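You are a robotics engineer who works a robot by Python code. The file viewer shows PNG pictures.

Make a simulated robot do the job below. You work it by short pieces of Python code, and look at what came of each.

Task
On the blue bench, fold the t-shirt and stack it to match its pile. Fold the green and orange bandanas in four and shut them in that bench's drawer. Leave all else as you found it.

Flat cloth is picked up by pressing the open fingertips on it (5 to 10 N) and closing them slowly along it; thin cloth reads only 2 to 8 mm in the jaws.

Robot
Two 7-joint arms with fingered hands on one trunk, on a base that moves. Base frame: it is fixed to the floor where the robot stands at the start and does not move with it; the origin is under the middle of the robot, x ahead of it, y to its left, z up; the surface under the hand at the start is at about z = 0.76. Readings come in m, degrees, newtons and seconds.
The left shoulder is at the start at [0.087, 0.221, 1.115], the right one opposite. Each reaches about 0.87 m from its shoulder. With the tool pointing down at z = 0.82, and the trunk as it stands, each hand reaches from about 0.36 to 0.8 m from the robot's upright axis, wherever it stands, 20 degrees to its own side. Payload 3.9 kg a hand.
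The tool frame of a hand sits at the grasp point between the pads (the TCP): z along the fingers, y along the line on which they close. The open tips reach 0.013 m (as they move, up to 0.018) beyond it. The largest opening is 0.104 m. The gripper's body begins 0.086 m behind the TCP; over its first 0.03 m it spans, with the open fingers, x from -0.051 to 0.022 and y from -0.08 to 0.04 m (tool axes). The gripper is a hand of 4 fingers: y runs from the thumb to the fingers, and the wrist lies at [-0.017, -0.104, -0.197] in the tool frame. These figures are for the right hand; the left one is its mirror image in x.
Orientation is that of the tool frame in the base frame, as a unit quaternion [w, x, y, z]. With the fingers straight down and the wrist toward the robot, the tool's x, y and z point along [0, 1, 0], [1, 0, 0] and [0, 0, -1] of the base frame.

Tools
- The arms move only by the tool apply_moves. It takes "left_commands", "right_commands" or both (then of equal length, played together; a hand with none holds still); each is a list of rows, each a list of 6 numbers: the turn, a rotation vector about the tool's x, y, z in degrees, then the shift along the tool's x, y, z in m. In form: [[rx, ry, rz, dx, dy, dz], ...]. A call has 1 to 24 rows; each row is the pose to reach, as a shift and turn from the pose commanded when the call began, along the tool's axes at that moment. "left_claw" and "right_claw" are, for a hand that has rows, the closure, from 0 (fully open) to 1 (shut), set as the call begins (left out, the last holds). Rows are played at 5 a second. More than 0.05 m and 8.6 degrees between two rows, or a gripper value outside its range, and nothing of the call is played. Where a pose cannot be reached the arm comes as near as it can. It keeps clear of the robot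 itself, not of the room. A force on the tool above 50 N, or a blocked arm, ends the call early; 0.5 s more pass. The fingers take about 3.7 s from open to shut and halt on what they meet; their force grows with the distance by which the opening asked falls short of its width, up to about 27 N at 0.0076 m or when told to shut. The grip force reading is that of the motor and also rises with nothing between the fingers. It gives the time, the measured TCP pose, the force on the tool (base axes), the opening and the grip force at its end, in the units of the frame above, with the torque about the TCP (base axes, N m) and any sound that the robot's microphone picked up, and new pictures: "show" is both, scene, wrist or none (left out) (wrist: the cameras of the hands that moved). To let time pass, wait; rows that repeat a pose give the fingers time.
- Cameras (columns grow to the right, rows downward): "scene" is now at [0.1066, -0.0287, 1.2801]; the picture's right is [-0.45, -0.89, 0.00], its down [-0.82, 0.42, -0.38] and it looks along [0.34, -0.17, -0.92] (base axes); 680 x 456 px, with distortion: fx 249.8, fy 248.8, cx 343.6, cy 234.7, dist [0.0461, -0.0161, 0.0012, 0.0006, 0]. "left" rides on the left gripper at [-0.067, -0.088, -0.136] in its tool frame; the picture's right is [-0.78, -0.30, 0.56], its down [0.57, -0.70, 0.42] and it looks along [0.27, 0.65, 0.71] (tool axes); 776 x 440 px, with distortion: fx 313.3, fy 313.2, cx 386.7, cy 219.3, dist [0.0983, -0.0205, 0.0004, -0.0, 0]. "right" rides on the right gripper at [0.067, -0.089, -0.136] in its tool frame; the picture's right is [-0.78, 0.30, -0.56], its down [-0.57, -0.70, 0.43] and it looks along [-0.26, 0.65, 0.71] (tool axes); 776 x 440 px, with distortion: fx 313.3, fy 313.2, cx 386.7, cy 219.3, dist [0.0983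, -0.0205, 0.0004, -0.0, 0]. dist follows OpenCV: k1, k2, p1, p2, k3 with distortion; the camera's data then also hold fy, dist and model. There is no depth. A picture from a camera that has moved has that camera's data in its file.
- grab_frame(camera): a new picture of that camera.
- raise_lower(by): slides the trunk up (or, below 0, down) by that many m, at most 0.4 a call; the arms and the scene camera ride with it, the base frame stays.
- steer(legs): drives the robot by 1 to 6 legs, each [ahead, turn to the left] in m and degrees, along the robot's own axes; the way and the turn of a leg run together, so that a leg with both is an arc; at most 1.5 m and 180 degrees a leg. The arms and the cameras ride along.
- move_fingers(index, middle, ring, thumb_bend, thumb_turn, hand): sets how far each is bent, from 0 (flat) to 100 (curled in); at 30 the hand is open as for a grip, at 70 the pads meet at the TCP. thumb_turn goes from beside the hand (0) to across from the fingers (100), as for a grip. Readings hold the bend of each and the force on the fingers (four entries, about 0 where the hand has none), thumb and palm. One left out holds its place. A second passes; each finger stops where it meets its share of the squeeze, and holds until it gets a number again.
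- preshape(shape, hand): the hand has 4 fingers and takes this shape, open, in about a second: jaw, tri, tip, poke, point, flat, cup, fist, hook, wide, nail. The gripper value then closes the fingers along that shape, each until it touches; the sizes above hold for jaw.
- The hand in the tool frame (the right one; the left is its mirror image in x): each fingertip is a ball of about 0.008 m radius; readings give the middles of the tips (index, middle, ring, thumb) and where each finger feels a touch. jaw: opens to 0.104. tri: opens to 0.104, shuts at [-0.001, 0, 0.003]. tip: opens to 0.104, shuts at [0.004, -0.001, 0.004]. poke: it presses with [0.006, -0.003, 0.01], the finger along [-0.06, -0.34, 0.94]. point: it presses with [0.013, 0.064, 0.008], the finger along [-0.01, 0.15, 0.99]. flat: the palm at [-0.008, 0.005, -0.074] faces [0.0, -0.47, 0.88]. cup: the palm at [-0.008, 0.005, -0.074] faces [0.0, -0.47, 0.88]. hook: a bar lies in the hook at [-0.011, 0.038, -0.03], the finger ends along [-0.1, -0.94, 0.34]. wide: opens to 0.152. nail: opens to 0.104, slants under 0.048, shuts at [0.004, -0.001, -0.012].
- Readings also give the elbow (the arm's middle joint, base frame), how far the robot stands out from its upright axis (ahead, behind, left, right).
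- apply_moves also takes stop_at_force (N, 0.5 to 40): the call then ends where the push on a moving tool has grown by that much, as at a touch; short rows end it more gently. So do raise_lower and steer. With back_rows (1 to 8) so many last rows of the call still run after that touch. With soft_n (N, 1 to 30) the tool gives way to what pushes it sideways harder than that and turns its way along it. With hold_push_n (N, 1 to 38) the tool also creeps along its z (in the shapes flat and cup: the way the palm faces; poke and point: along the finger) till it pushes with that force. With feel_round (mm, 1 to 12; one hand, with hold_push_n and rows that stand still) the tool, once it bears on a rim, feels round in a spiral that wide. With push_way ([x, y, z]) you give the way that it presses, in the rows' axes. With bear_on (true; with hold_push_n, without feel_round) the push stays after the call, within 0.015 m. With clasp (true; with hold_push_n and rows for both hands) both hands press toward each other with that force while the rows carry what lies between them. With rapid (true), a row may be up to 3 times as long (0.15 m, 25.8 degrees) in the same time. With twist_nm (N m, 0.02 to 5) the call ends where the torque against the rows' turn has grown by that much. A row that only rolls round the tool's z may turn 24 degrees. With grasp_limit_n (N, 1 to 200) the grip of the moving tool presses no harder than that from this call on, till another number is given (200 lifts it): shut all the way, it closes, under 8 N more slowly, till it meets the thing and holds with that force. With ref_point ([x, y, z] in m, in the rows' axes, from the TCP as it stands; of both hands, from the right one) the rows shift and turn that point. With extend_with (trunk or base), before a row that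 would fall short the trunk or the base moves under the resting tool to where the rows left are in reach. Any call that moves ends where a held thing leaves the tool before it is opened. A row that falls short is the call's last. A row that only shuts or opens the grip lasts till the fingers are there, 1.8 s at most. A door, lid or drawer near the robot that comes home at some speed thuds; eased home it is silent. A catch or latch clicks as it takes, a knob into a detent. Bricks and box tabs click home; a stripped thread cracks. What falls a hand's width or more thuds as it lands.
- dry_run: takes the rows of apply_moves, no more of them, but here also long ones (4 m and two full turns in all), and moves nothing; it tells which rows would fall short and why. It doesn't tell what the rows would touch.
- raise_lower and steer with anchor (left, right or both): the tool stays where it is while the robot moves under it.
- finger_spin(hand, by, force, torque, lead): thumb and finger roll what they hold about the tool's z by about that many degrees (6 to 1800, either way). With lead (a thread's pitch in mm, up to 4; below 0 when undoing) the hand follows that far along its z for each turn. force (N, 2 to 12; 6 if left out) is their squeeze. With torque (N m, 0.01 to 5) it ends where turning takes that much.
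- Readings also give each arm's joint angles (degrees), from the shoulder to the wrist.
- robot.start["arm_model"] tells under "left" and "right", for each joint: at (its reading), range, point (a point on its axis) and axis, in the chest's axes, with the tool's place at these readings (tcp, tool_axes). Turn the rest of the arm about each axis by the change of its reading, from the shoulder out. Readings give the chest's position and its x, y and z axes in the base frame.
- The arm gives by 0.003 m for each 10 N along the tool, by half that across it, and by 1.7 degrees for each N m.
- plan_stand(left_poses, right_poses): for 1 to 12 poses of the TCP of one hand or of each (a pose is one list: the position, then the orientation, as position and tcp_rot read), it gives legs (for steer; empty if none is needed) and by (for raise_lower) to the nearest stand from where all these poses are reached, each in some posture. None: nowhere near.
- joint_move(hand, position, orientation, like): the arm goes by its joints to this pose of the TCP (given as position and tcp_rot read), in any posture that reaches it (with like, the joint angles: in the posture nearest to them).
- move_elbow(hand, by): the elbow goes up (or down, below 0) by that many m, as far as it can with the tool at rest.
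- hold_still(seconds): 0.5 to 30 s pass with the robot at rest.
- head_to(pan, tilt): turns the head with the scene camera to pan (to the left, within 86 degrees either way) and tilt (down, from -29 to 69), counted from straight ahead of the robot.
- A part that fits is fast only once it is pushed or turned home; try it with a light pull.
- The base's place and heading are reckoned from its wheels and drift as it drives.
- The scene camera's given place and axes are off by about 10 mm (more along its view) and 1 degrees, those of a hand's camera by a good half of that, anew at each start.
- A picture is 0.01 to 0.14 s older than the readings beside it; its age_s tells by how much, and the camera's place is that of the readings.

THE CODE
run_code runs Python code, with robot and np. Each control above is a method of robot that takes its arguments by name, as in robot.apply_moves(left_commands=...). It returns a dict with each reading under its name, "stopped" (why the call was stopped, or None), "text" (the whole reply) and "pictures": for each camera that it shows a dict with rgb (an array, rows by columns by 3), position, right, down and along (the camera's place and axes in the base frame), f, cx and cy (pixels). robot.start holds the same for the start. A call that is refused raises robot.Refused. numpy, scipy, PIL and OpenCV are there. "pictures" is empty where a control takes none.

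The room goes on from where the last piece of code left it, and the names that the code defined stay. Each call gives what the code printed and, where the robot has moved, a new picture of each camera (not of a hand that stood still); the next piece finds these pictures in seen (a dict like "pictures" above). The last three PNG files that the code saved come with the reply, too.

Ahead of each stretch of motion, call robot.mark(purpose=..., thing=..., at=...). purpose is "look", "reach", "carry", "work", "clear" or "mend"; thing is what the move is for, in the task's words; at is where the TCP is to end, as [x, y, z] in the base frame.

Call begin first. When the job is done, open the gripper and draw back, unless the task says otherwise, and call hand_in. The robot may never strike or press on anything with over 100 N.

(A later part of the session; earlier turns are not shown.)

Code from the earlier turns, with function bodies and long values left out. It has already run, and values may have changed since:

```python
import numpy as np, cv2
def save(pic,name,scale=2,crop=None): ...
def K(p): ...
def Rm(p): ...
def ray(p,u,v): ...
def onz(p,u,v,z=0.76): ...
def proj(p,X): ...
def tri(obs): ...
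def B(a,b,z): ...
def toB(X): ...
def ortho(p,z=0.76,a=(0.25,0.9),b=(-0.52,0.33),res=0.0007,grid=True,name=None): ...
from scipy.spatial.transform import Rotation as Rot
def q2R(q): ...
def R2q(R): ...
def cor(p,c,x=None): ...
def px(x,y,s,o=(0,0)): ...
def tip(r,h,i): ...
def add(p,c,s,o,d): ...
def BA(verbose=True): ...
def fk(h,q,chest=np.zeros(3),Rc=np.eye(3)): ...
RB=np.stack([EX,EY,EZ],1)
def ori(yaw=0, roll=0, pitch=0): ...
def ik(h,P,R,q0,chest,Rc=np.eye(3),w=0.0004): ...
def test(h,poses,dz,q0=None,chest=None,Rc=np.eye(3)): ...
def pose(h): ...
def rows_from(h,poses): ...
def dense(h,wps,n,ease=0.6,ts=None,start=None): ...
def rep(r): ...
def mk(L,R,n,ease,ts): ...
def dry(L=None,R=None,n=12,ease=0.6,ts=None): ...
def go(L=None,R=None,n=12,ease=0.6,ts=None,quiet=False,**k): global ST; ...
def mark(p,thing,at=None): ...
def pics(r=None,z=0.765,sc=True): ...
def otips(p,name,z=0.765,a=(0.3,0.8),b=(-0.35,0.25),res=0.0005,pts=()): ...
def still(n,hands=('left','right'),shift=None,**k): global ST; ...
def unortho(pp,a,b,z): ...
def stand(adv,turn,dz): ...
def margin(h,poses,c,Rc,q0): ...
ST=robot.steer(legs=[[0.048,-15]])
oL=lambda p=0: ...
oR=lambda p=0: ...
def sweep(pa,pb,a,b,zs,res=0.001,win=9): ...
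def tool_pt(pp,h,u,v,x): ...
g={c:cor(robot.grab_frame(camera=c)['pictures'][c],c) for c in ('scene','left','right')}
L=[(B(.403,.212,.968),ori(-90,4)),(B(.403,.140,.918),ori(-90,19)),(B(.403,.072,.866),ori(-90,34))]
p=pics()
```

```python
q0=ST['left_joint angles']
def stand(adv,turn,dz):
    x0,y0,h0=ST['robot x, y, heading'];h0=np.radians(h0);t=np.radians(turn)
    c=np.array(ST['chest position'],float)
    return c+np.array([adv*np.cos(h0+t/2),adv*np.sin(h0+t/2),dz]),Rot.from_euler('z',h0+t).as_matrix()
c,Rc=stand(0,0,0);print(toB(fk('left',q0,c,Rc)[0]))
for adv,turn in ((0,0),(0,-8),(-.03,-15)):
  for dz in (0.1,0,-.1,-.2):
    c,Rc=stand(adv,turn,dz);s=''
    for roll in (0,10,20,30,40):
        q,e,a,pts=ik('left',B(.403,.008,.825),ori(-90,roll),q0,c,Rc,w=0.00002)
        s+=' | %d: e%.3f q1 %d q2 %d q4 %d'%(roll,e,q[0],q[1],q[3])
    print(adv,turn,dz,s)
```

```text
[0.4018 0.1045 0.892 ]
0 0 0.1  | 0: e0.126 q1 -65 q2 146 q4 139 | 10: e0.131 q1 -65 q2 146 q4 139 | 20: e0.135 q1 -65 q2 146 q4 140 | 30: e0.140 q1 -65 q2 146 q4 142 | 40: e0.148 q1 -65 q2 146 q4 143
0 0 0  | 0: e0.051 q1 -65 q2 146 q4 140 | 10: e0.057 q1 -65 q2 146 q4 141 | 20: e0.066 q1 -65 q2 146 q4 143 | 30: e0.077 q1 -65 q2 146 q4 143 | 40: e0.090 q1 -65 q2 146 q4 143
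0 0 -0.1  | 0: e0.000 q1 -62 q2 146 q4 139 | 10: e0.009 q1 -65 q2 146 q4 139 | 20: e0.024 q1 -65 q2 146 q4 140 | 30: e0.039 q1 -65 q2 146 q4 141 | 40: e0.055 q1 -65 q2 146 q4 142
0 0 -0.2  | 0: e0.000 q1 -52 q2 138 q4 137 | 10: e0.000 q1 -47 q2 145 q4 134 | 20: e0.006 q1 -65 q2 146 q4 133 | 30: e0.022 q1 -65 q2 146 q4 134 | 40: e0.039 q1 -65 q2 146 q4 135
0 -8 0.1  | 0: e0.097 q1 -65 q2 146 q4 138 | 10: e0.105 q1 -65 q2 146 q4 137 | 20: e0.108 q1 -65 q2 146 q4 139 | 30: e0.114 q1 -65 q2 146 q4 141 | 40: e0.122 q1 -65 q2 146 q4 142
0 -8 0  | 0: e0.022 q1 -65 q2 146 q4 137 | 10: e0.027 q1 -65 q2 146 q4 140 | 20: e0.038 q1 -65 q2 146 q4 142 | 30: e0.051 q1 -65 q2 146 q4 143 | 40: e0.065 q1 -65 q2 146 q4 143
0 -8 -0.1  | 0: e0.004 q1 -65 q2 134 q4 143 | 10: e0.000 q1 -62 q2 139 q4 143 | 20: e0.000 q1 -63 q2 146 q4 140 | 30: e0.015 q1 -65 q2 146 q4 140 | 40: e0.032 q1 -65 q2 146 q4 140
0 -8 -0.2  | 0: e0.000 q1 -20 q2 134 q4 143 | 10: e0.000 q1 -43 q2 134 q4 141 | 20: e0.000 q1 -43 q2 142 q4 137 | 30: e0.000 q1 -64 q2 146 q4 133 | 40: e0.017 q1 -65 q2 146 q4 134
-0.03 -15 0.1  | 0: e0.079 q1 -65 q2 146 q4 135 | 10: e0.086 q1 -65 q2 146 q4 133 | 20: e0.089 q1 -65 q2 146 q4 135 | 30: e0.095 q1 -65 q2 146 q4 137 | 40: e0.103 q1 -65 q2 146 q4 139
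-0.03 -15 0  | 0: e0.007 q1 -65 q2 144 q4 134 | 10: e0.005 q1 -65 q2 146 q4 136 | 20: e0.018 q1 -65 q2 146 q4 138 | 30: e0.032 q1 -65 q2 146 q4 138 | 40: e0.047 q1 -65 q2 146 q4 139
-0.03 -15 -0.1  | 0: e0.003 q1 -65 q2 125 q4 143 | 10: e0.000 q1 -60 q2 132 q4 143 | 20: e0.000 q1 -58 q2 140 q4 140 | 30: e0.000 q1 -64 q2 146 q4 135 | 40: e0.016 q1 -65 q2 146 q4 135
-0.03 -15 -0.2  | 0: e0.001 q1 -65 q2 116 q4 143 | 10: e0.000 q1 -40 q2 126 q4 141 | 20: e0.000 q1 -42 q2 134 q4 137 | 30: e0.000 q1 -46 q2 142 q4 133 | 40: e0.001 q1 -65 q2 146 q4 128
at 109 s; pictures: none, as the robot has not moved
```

```python
def ok(d): return d['text'].startswith('every row is in reach')
def dryw(**w):
    d=robot.dry_run(**{h+'_commands':rows_from(h,ps) for h,ps in w.items()});print(d['text'].split('\n')[0]);return ok(d)
up=[(B(.403,.14,.918),ori(-90,17)),(B(.403,.19,.955),ori(-90,4)),(B(.403,.222,.985),ori(-90,-8))]
for r1,r2,r3 in ((-8,-5,12),(-15,-10,10),(0,0,15)):
    dn=[(B(.403,.205,.963),ori(-90,r1)),(B(.403,.14,.918),ori(-90,r2)),(B(.403,.072,.866),ori(-90,r3)),(B(.403,.012,.826),ori(-90,40))]
    print(r1,r2,r3);dryw(left=up+dn)
```

```text
-8 -5 12
left hand would fall short: row 7 (row 7: joint 1, 2 at its end (1 is at the shoulder); short by 0.074 m and 28.0 degrees; another posture of the arm reaches the last pose; with extend_with the robot looks for a place from which the rows are in reach)
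-15 -10 10
left hand would fall short: row 7 (row 7: joint 1, 2 at its end (1 is at the shoulder); short by 0.071 m and 30.0 degrees; another posture of the arm reaches the last pose; with extend_with the robot looks for a place from which the rows are in reach)
0 0 15
left hand would fall short: row 6, 7 (row 6: joint 1, 2 at its end (1 is at the shoulder); short by 0.006 m and 1.0 degrees; another posture of the arm reaches the last pose; with extend_with the robot looks for a place from which the rows are in reach)
at 112 s; pictures: scene
```

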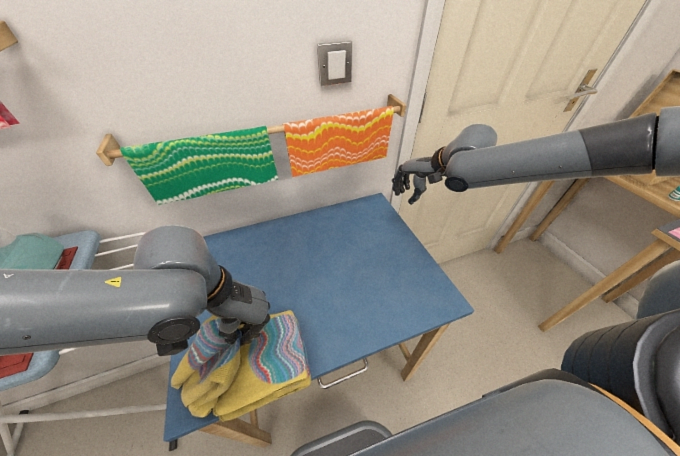

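```python
mark('mend','t-shirt',pose('left')[0])
ST=robot.steer(legs=[[-0.04,-15]],anchor='left');rep(ST)
if not ST['stopped']:
    ST=robot.raise_lower(by=-0.09,anchor='left');rep(ST)
for roll in (40,32,24):
    L=[(B(.403,.06,.857),ori(-90,(27+roll)/2)),(B(.403,.016,.826),ori(-90,roll))]
    print(roll);
    if dryw(left=dense('left',L,8)): break
```

```text
stopped: None t 115.3
  left P [0.4027 0.1026 0.8912] z [ 0.    0.45 -0.89] y [-0.01 -0.89 -0.45] F [-1.3  0.3 -0.2] gap 0.0 grip 14.1 ff [0.1, 0.0, 0.0, 0.0, 0.0, 0.0] 
      q [-64.2, 127.7, 52.3, 143.1, 91.9, -48.5, -4.0] elb [0.31 0.39 1.29]
  right P [ 0.4734 -0.5022  0.9206] z [ 0.08  0.03 -1.  ] y [ 1.   -0.01  0.08] F [0.4 0.2 0.2] gap 0.0302 grip 0.1 ff [0.1, 0.0, 0.0, 0.1, 0.0, 0.1] 
      q [97.5, 92.5, -120.9, 111.9, 77.2, -17.9, 30.9] elb [ 0.04 -0.5   1.27]
  base [0.0109, 0.0088, -30.0] chest [0.0107, 0.0085, 1.1662]
stopped: None t 116.6
  left P [0.4029 0.1024 0.8919] z [ 0.    0.45 -0.89] y [-0.01 -0.89 -0.45] F [-1.1  0.4 -0.1] gap 0.0 grip 14.3 ff [0.0, 0.0, 0.1, 0.0, 0.1, 0.1] 
      q [-66.1, 123.8, 60.4, 143.9, 96.7, -54.5, -6.2] elb [0.3  0.41 1.26]
  right P [ 0.4739 -0.5019  0.893 ] z [ 0.08  0.03 -1.  ] y [ 1.   -0.01  0.08] F [0.4 0.2 0.2] gap 0.0302 grip 0.1 ff [0.0, 0.0, 0.0, 0.0, 0.1, 0.0] 
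      q [97.7, 92.5, -121.0, 111.9, 77.2, -17.9, 31.0] elb [ 0.04 -0.5   1.24]
  extra {'left hand out of reach, approached as far as the arm can': 'row 1'}
  base [0.0109, 0.0088, -29.9] chest [0.0108, 0.0086, 1.1382]
40
left hand would fall short: row 5, 6, 7, 8 (row 5: joint 1, 2 at its end (1 is at the shoulder); short by 0.009 m and 1.0 degrees; another posture of the arm reaches the last pose; with extend_with the robot looks for a place from which the rows are in reach)
32
left hand would fall short: row 6, 7, 8 (row 6: joint 1, 2 at its end (1 is at the shoulder); short by 0.011 m and 1.0 degrees; another posture of the arm reaches the last pose; with extend_with the robot looks for a place from which the rows are in reach)
24
left hand would fall short: row 7, 8 (row 7: joint 1, 2 at its end (1 is at the shoulder); short by 0.005 m and 0.0 degrees; another posture of the arm reaches the last pose; with extend_with the robot looks for a place from which the rows are in reach)
at 117 s; pictures: scene, right
```

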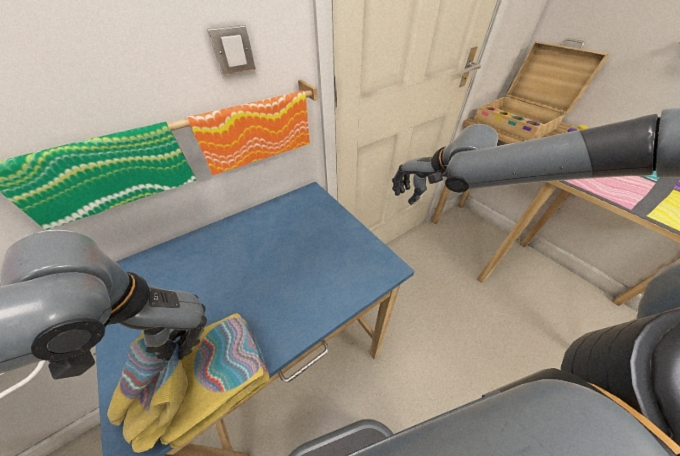

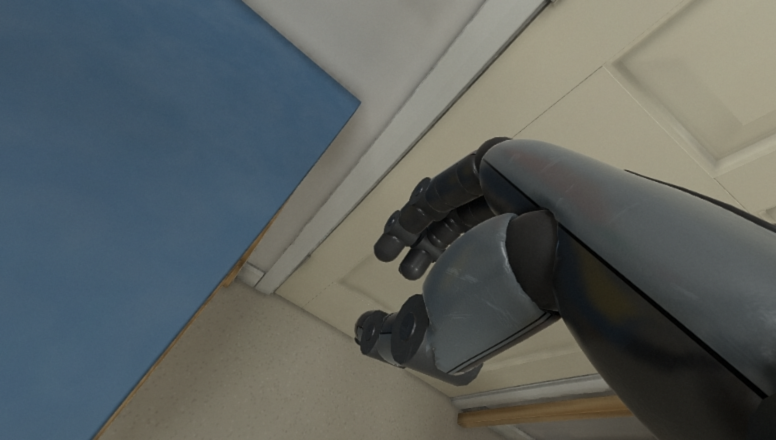

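```python
done=False
for roll,z in ((34,.866),(30,.866),(26,.862),(22,.862)):
    L=[(B(.403,.062,.872),ori(-90,(27+roll)/2)),(B(.403,.020,z),ori(-90,roll))]
    if dryw(left=dense('left',L,8)):
        mark('carry','t-shirt',B(.403,.02,.826))
        go(L,None,8,ease=.5,show='both');done=True;break
if done:
    ST=robot.raise_lower(by=round(.828-toB(ST['left_position'])[2],3));rep(ST)
    def grab(*cs): return {c:cor(robot.grab_frame(camera=c)['pictures'][c],c) for c in cs}
    g=grab('scene','left')
    save(g['scene'],'a.png',6,(90,270,330,456));save(g['left'],'b.png',2.2)
```

```text
left hand would fall short: row 7, 8 (row 7: joint 1, 2 at its end (1 is at the shoulder); short by 0.009 m and 1.0 degrees; another posture of the arm reaches the last pose; with extend_with the robot looks for a place from which the rows are in reach)
left hand would fall short: row 8 (row 8: joint 1, 2 at its end (1 is at the shoulder); short by 0.005 m and 0.0 degrees; another posture of the arm reaches the last pose; with extend_with the robot looks for a place from which the rows are in reach)
every row is in reach
stopped: None t 118.7
  left P [0.4036 0.0202 0.8615] z [-0.    0.44 -0.9 ] y [-0.   -0.9  -0.44] F [-1.2  0.8 -0.1] gap 0.0 grip 13.9 ff [0.0, 0.0, 0.0, 0.0, 0.0, 0.1] 
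      q [-62.1, 146.6, 56.1, 136.2, 96.2, -41.7, 7.1] elb [0.36 0.31 1.29]
  right P [ 0.4738 -0.5021  0.892 ] z [ 0.08  0.03 -1.  ] y [ 1.   -0.01  0.08] F [0.2 0.2 0.1] gap 0.0302 grip 0.1 ff [0.0, 0.1, 0.0, 0.0, 0.0, 0.0] 
      q [97.7, 92.4, -121.0, 111.8, 77.3, -17.9, 30.8] elb [ 0.04 -0.5   1.24]
  extra {"left joints allow a turn about the tool's z of": [0.0, -30.0]}
  base [0.0109, 0.0088, -29.9] chest [0.0108, 0.0086, 1.1373]
stopped: None t 119.8
  left P [0.4032 0.0201 0.8281] z [ 0.    0.43 -0.9 ] y [ 0.   -0.9  -0.43] F [-1.2  0.2  0. ] gap 0.0 grip 14.2 ff [0.1, 0.0, 0.0, 0.0, 0.1, 0.1] 
      q [-62.3, 146.5, 56.1, 136.3, 95.9, -41.6, 7.2] elb [0.36 0.31 1.25]
  right P [ 0.4736 -0.5017  0.8593] z [ 0.08  0.03 -1.  ] y [ 1.   -0.01  0.08] F [0.3 0.7 0. ] gap 0.0302 grip 0.0 ff [0.0, 0.0, 0.0, 0.0, 0.0, 0.0] 
      q [97.5, 92.5, -120.8, 111.9, 77.1, -18.0, 31.0] elb [ 0.04 -0.5   1.2 ]
  base [0.0109, 0.0088, -29.9] chest [0.0107, 0.0088, 1.1042]
at 120 s; pictures: scene, right, left, a.png, b.png
```

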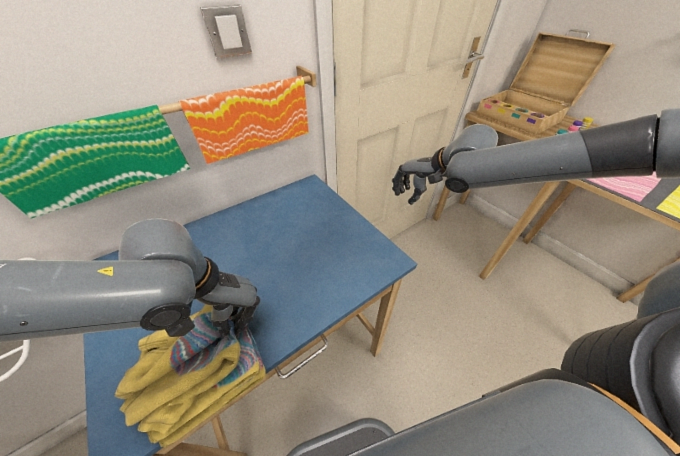

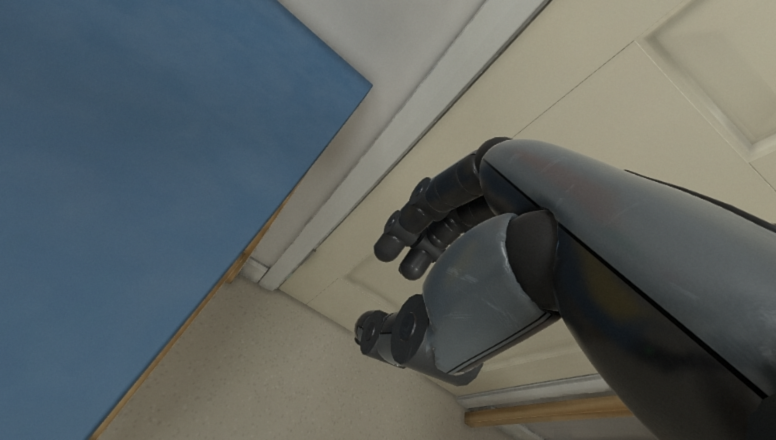

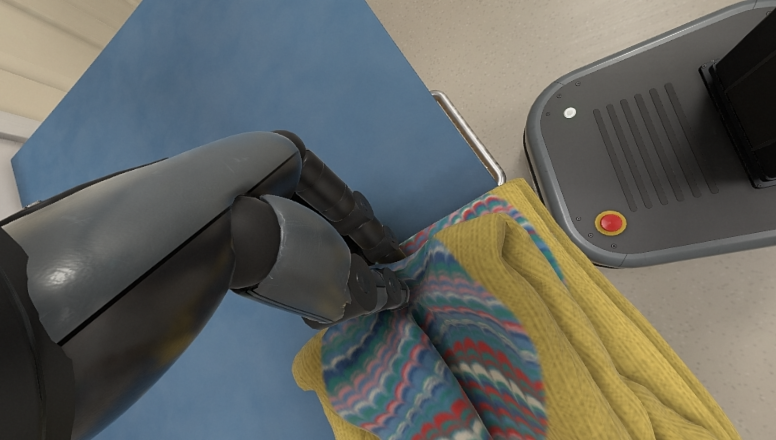

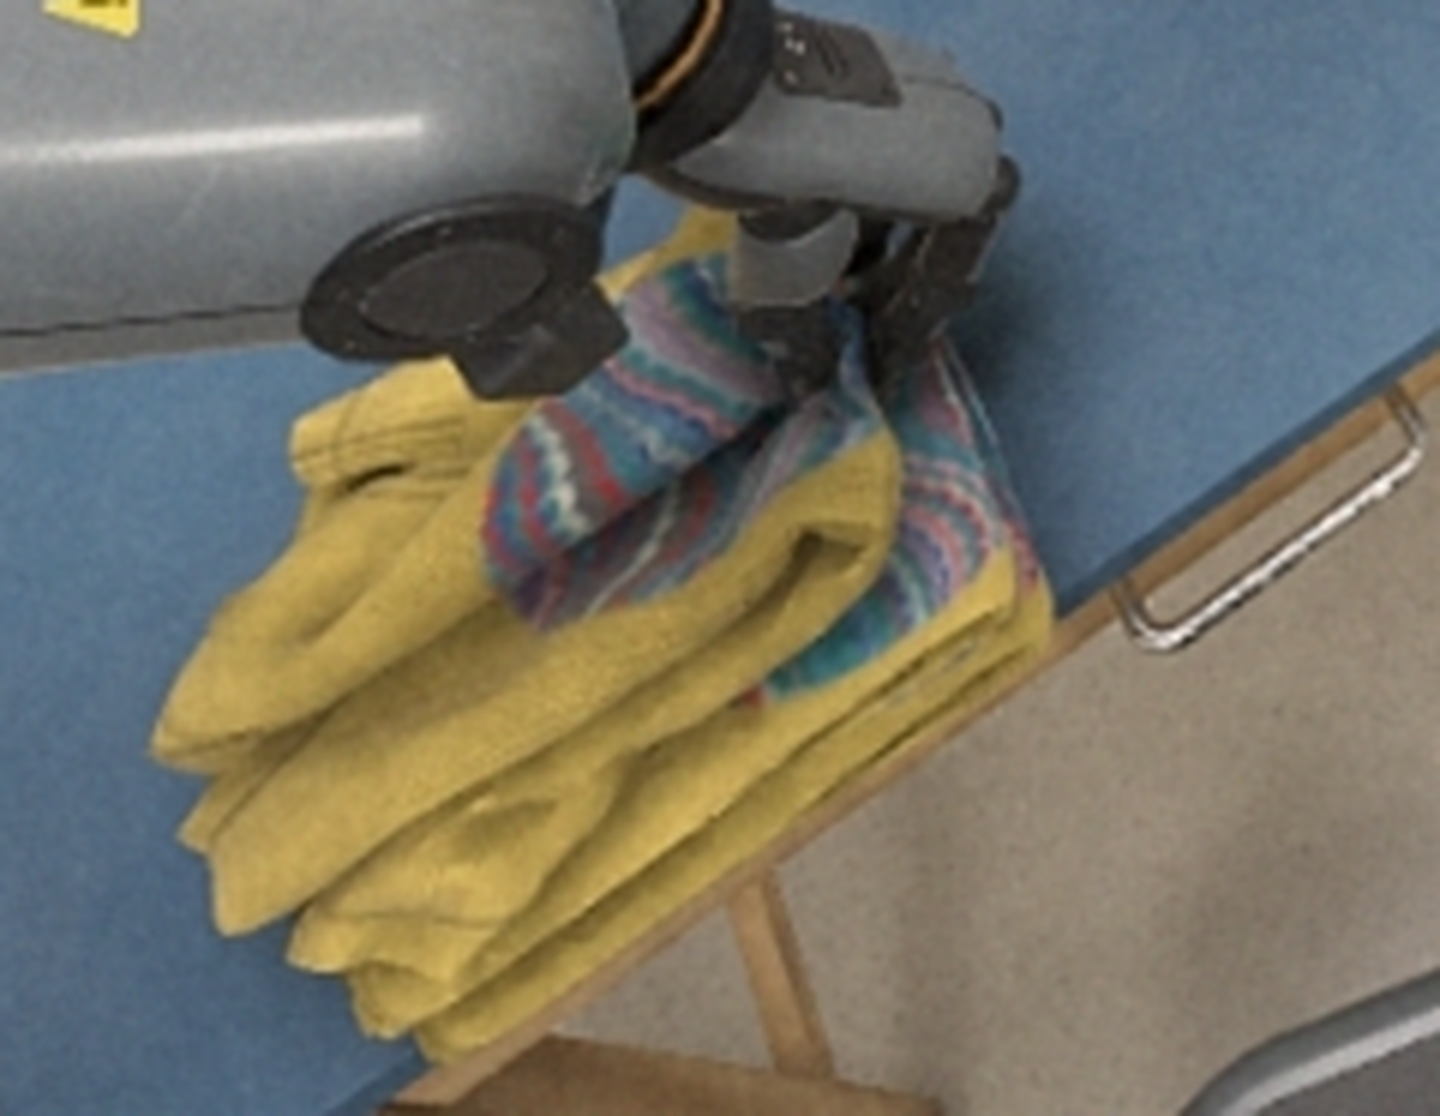

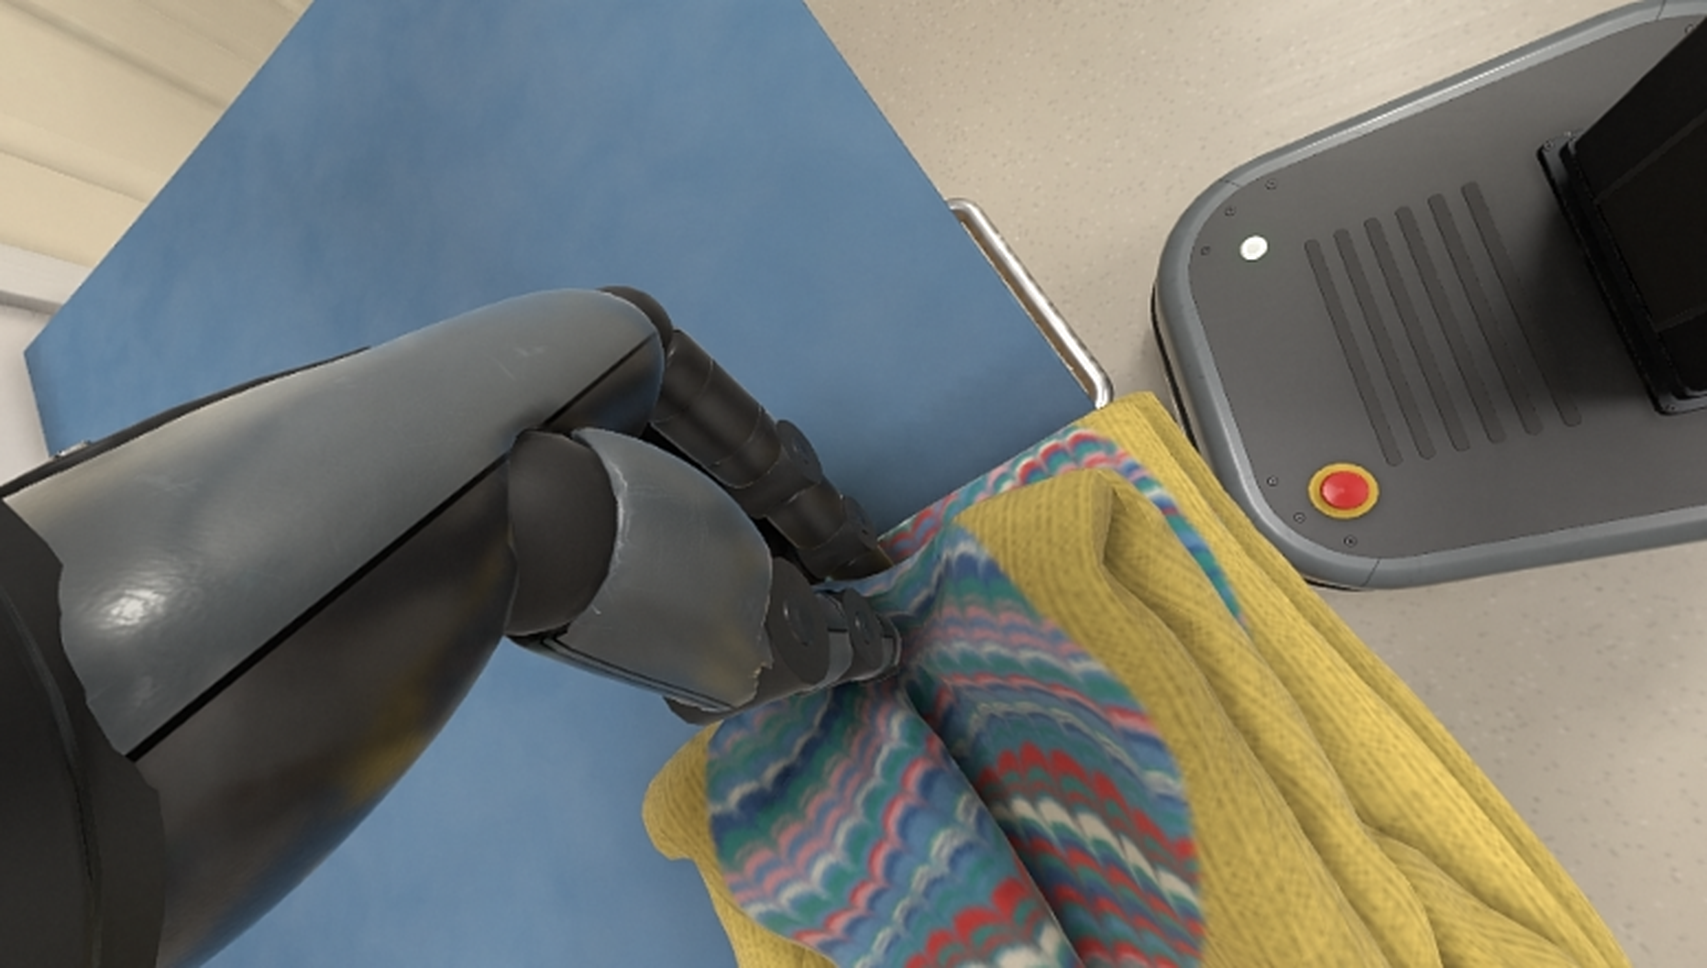

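```python
L=[(B(.403,.019,.833),ori(-90,24)),(B(.403,.019,.86),ori(-90,20))]
if dryw(left=dense('left',L,9,0,[.6,1])):
    mark('clear','t-shirt',B(.403,.019,.94))
    go(L,None,9,ease=0,ts=[.6,1],left_claw=0.66,grasp_limit_n=200,quiet=True)
    ST=robot.raise_lower(by=0.08);rep(ST)
    g=grab('scene','left')
    save(g['scene'],'a.png',6,(90,270,330,456));save(g['left'],'b.png',2.2)
else:
    mark('clear','t-shirt',B(.403,.019,.94))
    still(6,hands=('left',),left_claw=0.66,grasp_limit_n=200)
    ST=robot.raise_lower(by=0.10);rep(ST)
    g=grab('scene','left')
    save(g['scene'],'a.png',6,(90,270,330,456));save(g['left'],'b.png',2.2)
```

```text
every row is in reach
stopped: None t 126.0
  left P [0.4035 0.019  0.9384] z [-0.    0.35 -0.94] y [ 0.   -0.94 -0.35] F [-0.5  0.4  0. ] gap 0.0361 grip 0.2 ff [0.0, 0.1, 0.1, 0.1, 0.0, 0.1] 
      q [-56.4, 139.9, 55.1, 139.5, 101.6, -40.0, 2.3] elb [0.34 0.34 1.34]
  right P [ 0.4738 -0.5024  0.9374] z [ 0.07  0.03 -1.  ] y [ 1.   -0.01  0.07] F [-0.1  0.2  0.2] gap 0.0302 grip 0.0 ff [0.0, 0.0, 0.0, 0.0, 0.0, 0.0] 
      q [96.4, 92.6, -119.6, 111.8, 77.2, -18.3, 30.7] elb [ 0.04 -0.5   1.28]
  base [0.0109, 0.0088, -29.9] chest [0.0111, 0.008, 1.1838]
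at 126 s; pictures: scene, right, left, a.png, b.png
```

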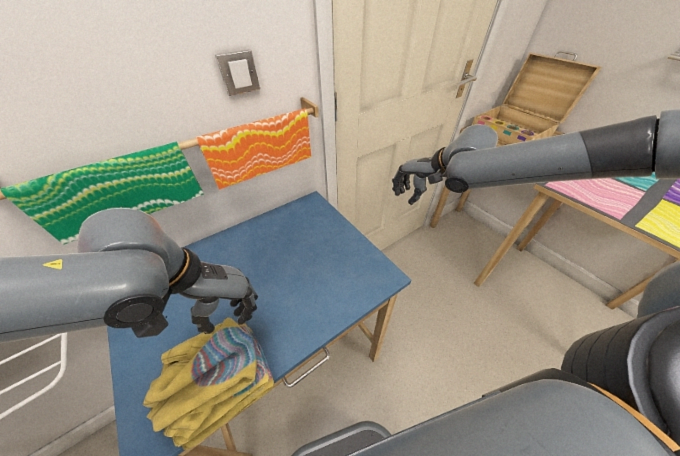

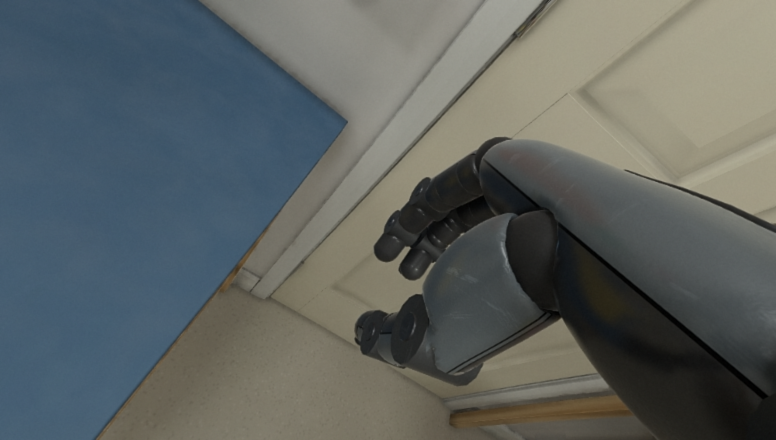

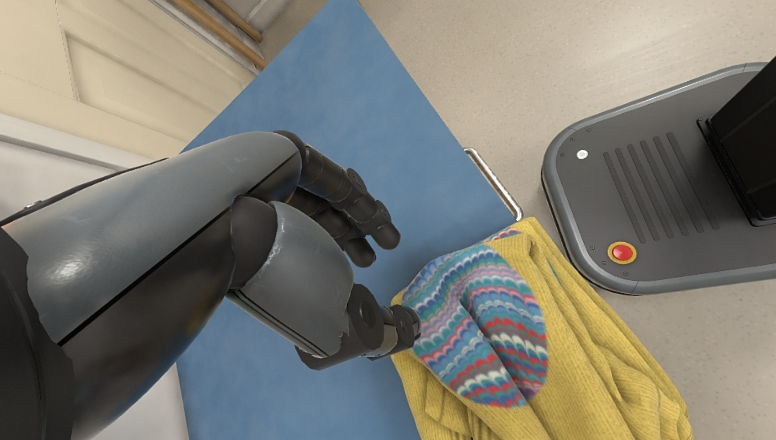

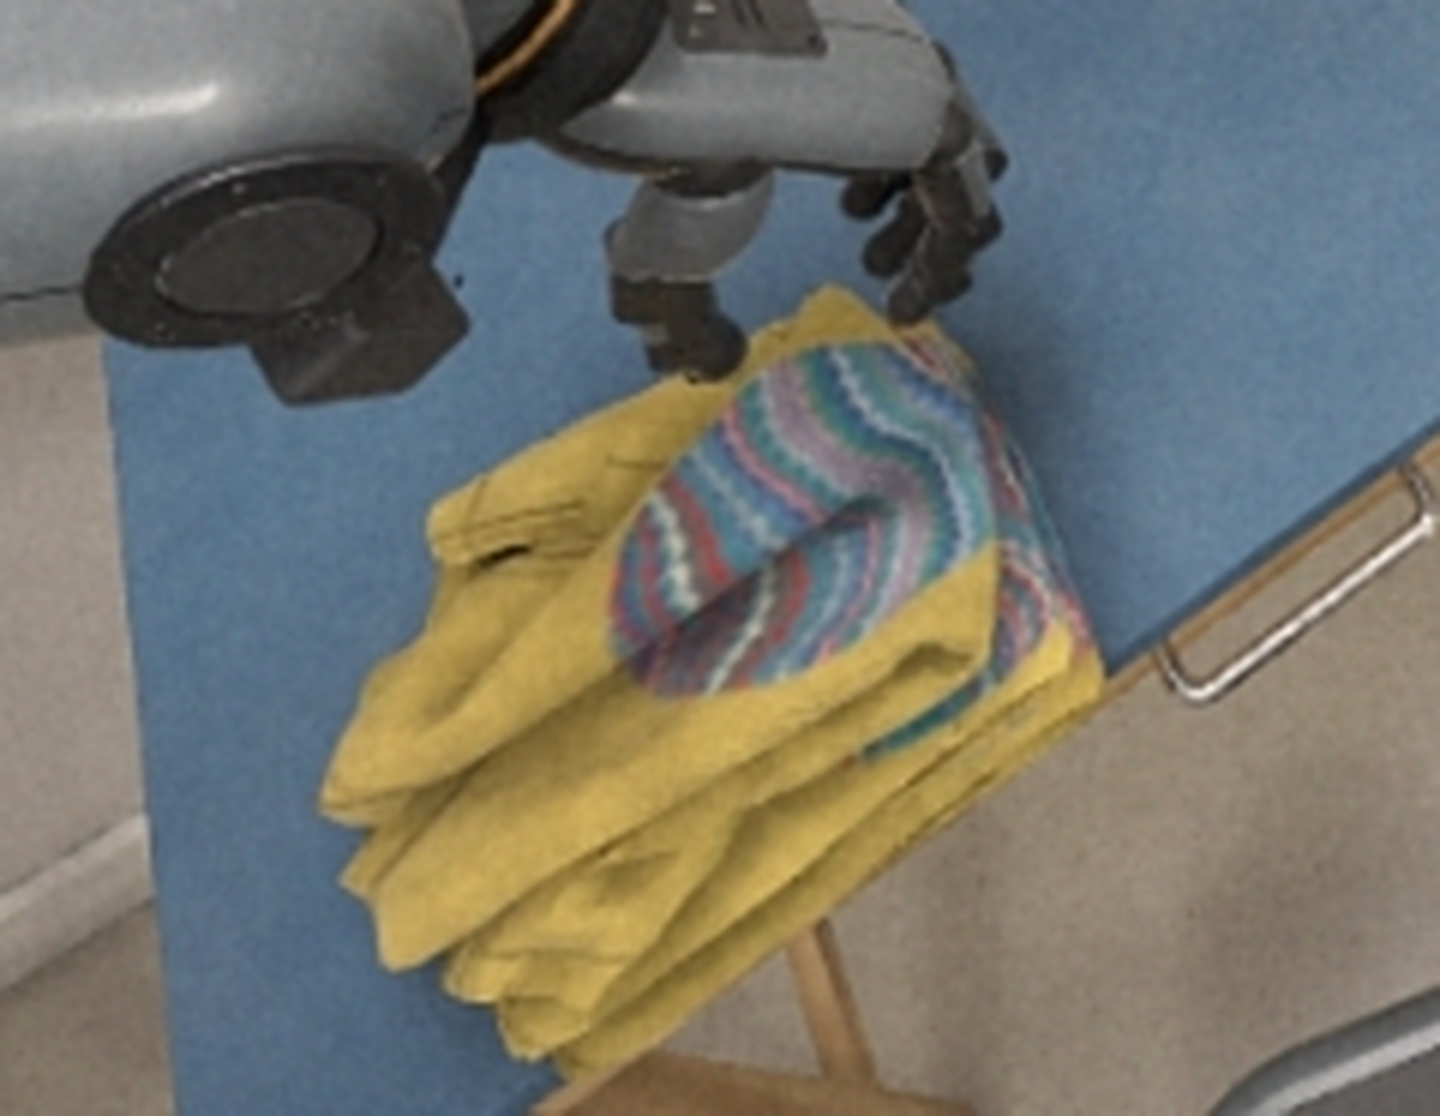

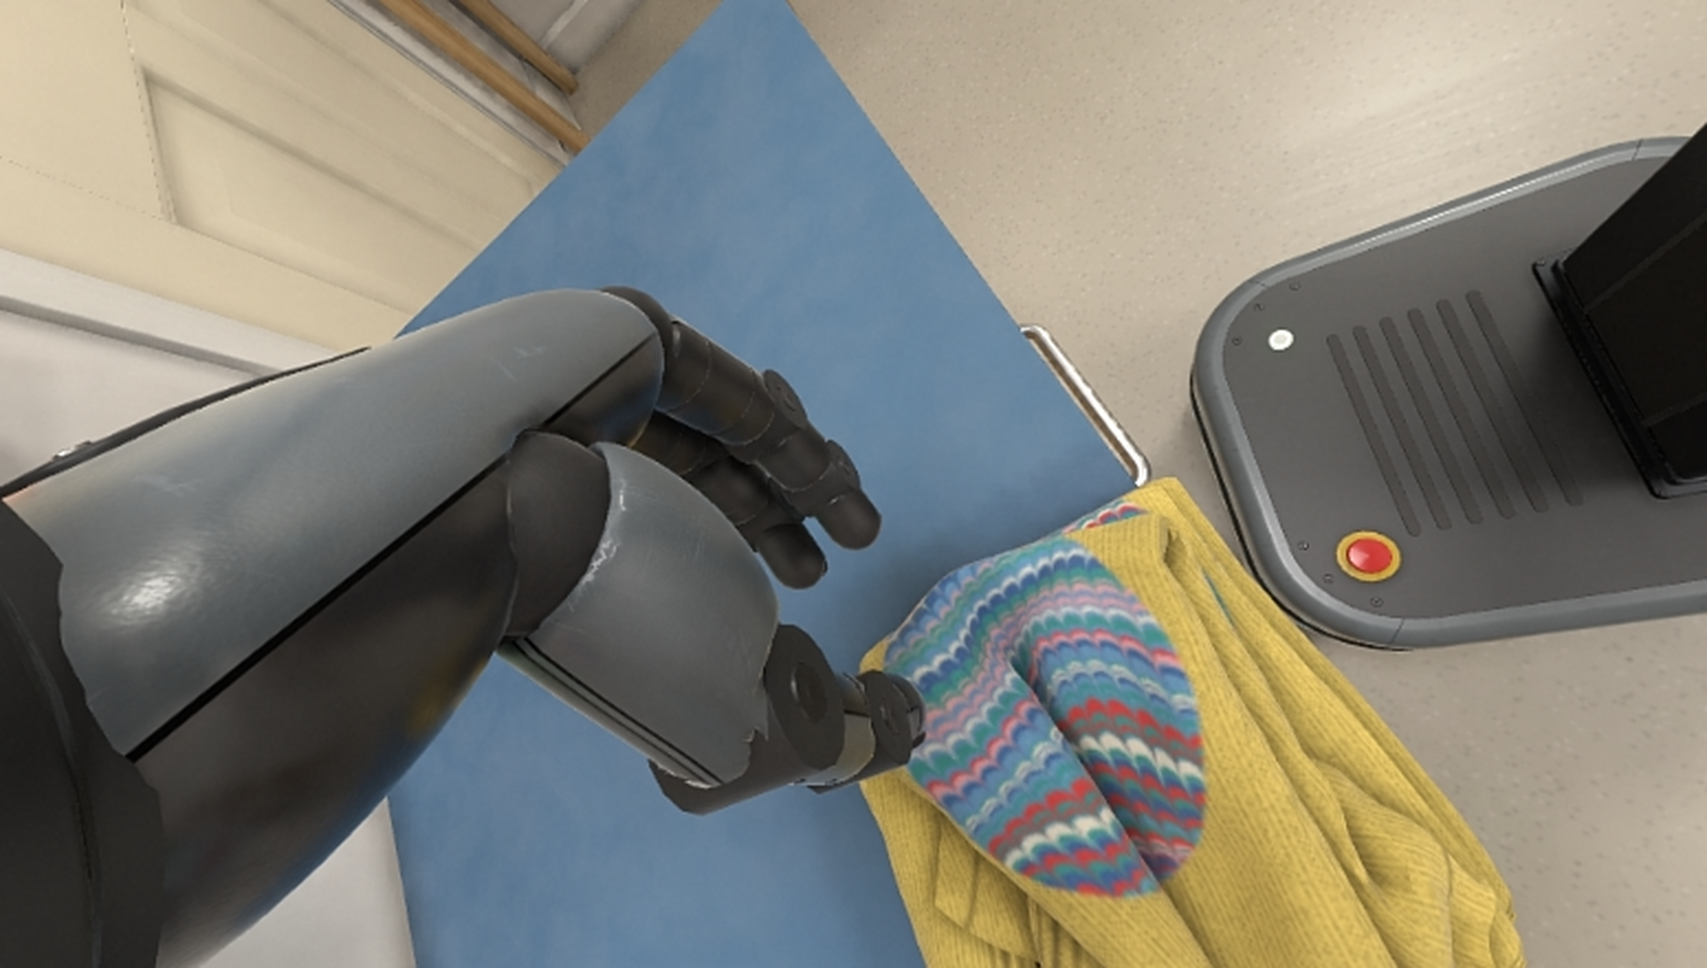

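```python
mark('mend','t-shirt')
ST=robot.steer(legs=[[-0.035,26]]);rep(ST)
mark('look','t-shirt')
ST=robot.head_to(pan=0,tilt=52)
c,Rc=stand(0,0,0)
good=[55,40,-70,110,65,-60,-10]
for P,R in [(B(.50,.17,.93),ori(-90)),(B(.46,.17,.83),ori(-90)),(B(.475,.04,.97),ori(-90,10))]:
    q,e,a,pts=ik('left',P,R,good,c,Rc);print(q.round(0),round(e,4),toB(pts[3]))
p=pics();save(p['scene'],'a.png',2.5)
```

```text
stopped: None t 128.2
  left P [0.3253 0.1948 0.9393] z [-0.15  0.31 -0.94] y [ 0.41 -0.84 -0.35] F [-1.2  0.2  0.1] gap 0.0361 grip 0.1 ff [0.0, 0.0, 0.0, 0.1, 0.0, 0.0] 
      q [-56.3, 139.9, 55.1, 139.6, 101.6, -40.0, 2.3] elb [0.12 0.45 1.34]
  right P [ 0.6185 -0.2411  0.9383] z [ 0.05  0.06 -1.  ] y [0.9  0.44 0.08] F [-0.   0.5  0.3] gap 0.0302 grip 0.1 ff [0.0, 0.0, 0.0, 0.0, 0.0, 0.0] 
      q [96.3, 92.6, -119.5, 111.9, 77.1, -18.3, 30.8] elb [ 0.23 -0.43  1.28]
  base [-0.0203, 0.0186, -3.7] chest [-0.0214, 0.019, 1.1839]
[ 56.  54. -51. 101. 104. -70. -48.] 0.0 [0.2154 0.4576 1.1236]
[ 44.  54. -54. 105.  94. -63. -51.] 0.0 [0.1827 0.4629 1.0761]
[ 75.  43. -66. 105.  96. -69. -23.] 0.0 [0.2817 0.3921 1.1742]
at 129 s; pictures: scene, right, left, a.png
```

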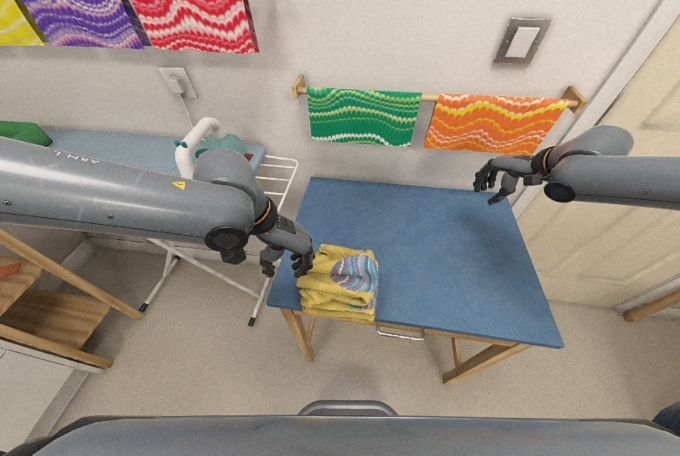

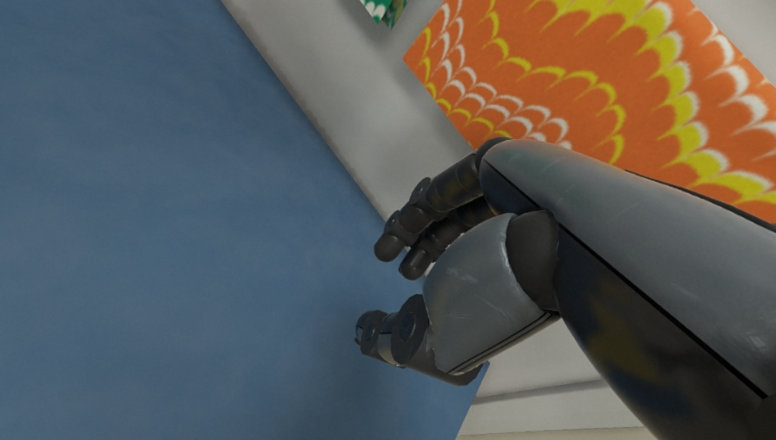

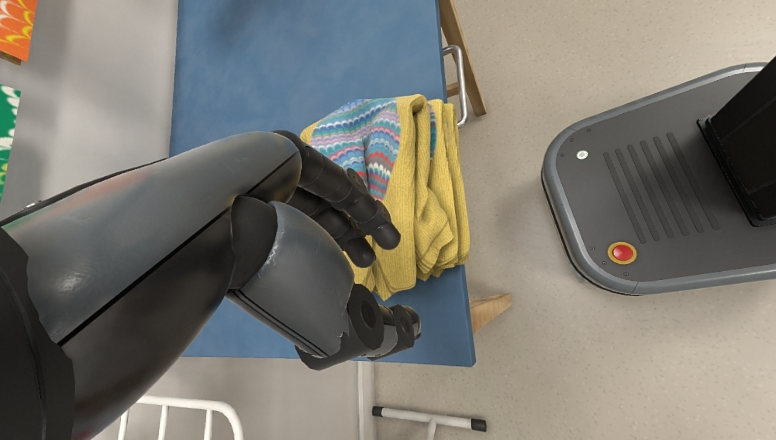

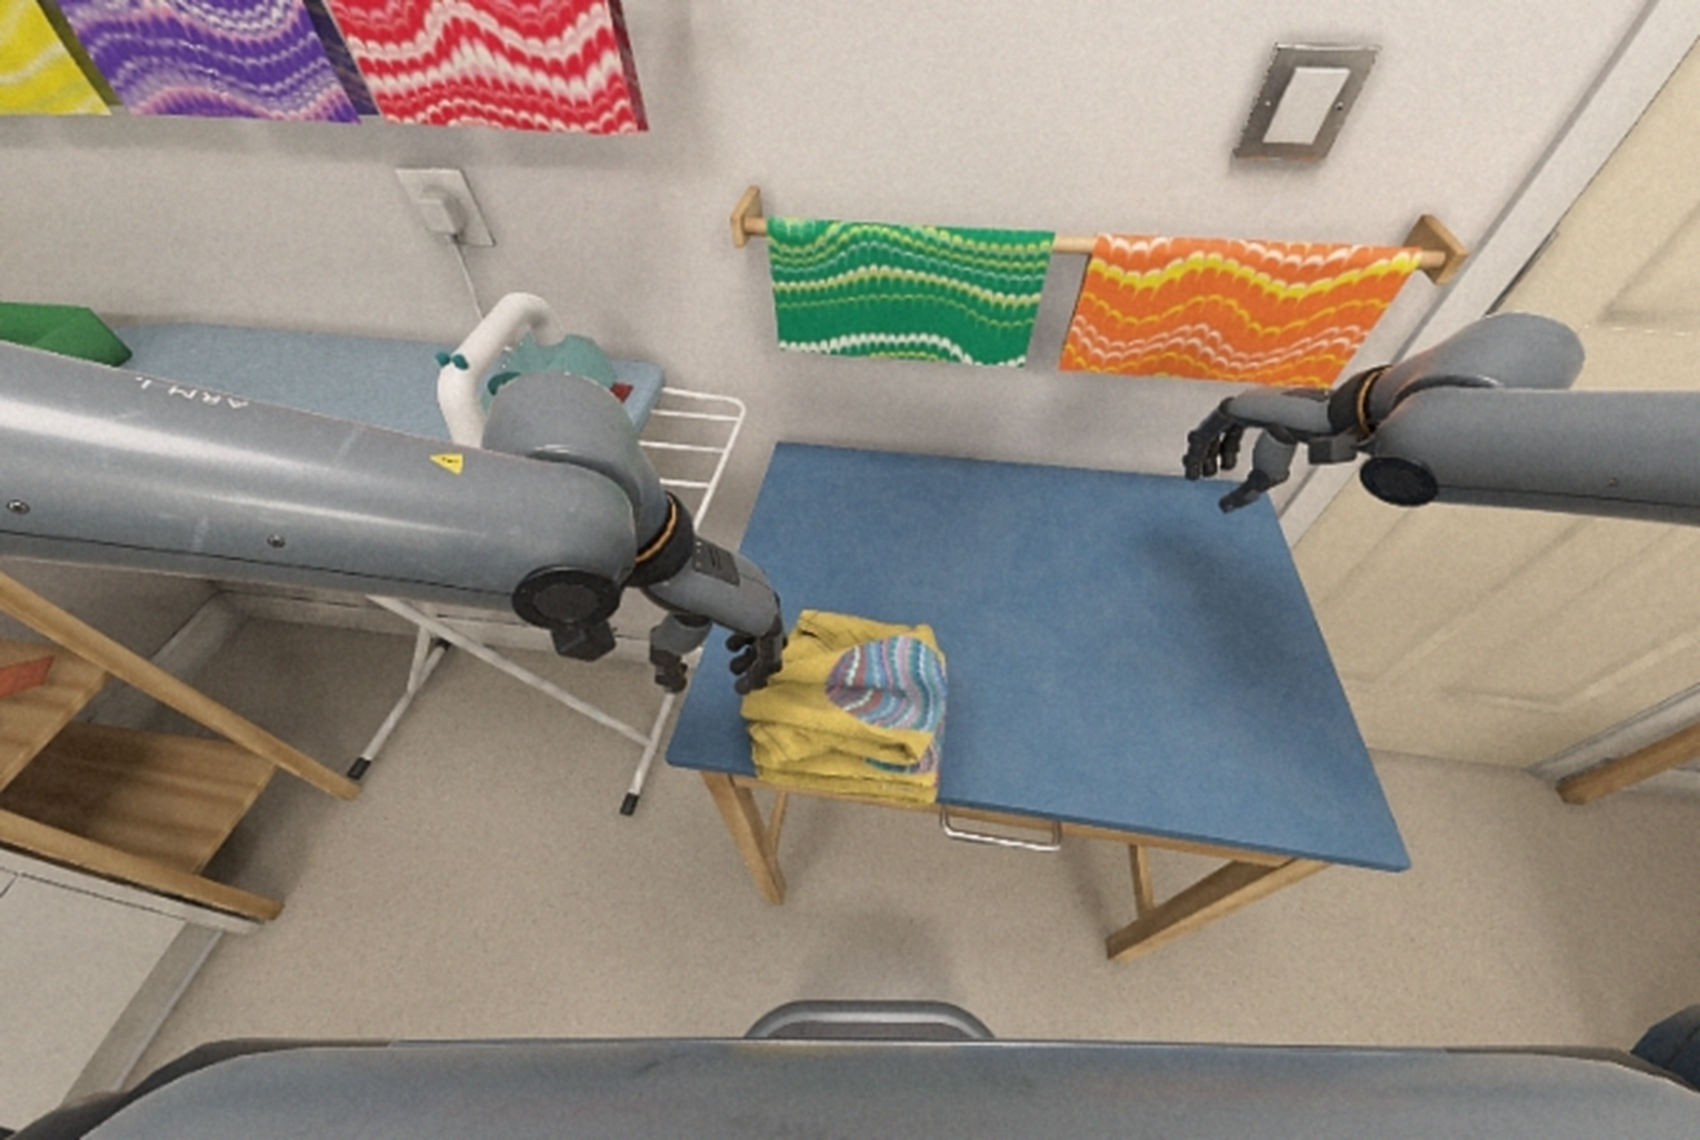

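```python
q0=np.array(ST['left_joint angles'])
Pt,Rt=B(.45,.21,.95),ori(-90)
q1,e,a,pts=ik('left',Pt,Rt,good,c,Rc);print(q1.round(0),e)
for u in np.linspace(0,1,9):
    P,R,pts=fk('left',q0+(q1-q0)*u,c,Rc);print(round(u,2),'tcp',toB(P).round(2),'z',(RB.T@R)[:,2].round(2),'wr',toB(pts[5]).round(2),'el',toB(pts[3]).round(2))
save(p['left'],'a.png',4,(280,70,520,320))
save(p['scene'],'b.png',10,(280,230,400,335))
A3=p
```

```text
[ 49.  66. -45. 113. 108. -71. -48.] 4.62285860291067e-07
0.0 tcp [0.32 0.2  0.94] z [-0.15  0.31 -0.94] wr [0.33 0.23 1.16] el [0.12 0.45 1.34]
0.12 tcp [0.37 0.28 0.97] z [-0.09  0.36 -0.93] wr [0.34 0.3  1.19] el [0.07 0.48 1.34]
0.25 tcp [0.38 0.35 1.  ] z [-0.06  0.35 -0.94] wr [0.34 0.36 1.22] el [0.03 0.5  1.33]
0.38 tcp [0.39 0.39 1.01] z [-0.04  0.29 -0.96] wr [0.34 0.42 1.23] el [0.01 0.51 1.29]
0.5 tcp [0.4  0.41 1.  ] z [-0.02  0.21 -0.98] wr [0.34 0.45 1.22] el [0.   0.53 1.25]
0.62 tcp [0.41 0.39 0.99] z [ 0.    0.12 -0.99] wr [0.36 0.46 1.19] el [0.02 0.53 1.21]
0.75 tcp [0.43 0.34 0.97] z [ 0.01  0.03 -1.  ] wr [0.39 0.44 1.17] el [0.05 0.53 1.17]
0.88 tcp [0.44 0.28 0.96] z [ 0.   -0.01 -1.  ] wr [0.43 0.39 1.15] el [0.11 0.52 1.14]
1.0 tcp [0.45 0.21 0.95] z [ 0.  0. -1.] wr [0.47 0.31 1.15] el [0.16 0.5  1.14]
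Traceback (most recent call last):
  File "code57", line 6, in <module>
    save(p['left'],'a.png',4,(280,70,520,320))
         ~^^^^^^^^
KeyError: 'left'
at 129 s; pictures: none, as the robot has not moved
```

```python
g=grab('scene','left');A3=g
mark('mend','t-shirt',Pt)
ST=robot.joint_move(hand='left',position=[float(v) for v in Pt],orientation=[float(v) for v in R2q(Rt)],like=[float(v) for v in q1]);rep(ST)
g=grab('scene','left');A4=g
save(A3['left'],'a.png',4,(280,70,520,320))
save(g['scene'],'b.png',10,(280,230,400,335))
save(g['left'],'c.png',3,(300,60,700,440))
```

```text
stopped: None t 133.1
  left P [0.4496 0.2108 0.9497] z [-0.  0. -1.] y [-0. -1. -0.] F [ 0.1  0.3 -0.3] gap 0.0361 grip 0.0 ff [0.0, 0.1, 0.0, 0.0, 0.0, 0.0] 
      q [47.9, 65.2, -42.8, 113.3, 107.0, -72.3, -47.7] elb [0.16 0.5  1.13]
  right P [ 0.6188 -0.2405  0.9384] z [ 0.05  0.06 -1.  ] y [0.9  0.44 0.08] F [-0.1  0.6  0.3] gap 0.0302 grip 0.2 ff [0.0, 0.0, 0.0, 0.0, 0.1, 0.1] 
      q [96.5, 92.6, -119.6, 111.9, 77.1, -18.3, 30.8] elb [ 0.23 -0.43  1.28]
  base [-0.0203, 0.0186, -3.7] chest [-0.0213, 0.0186, 1.1836]
at 133 s; pictures: scene, left, a.png, b.png, c.png
```

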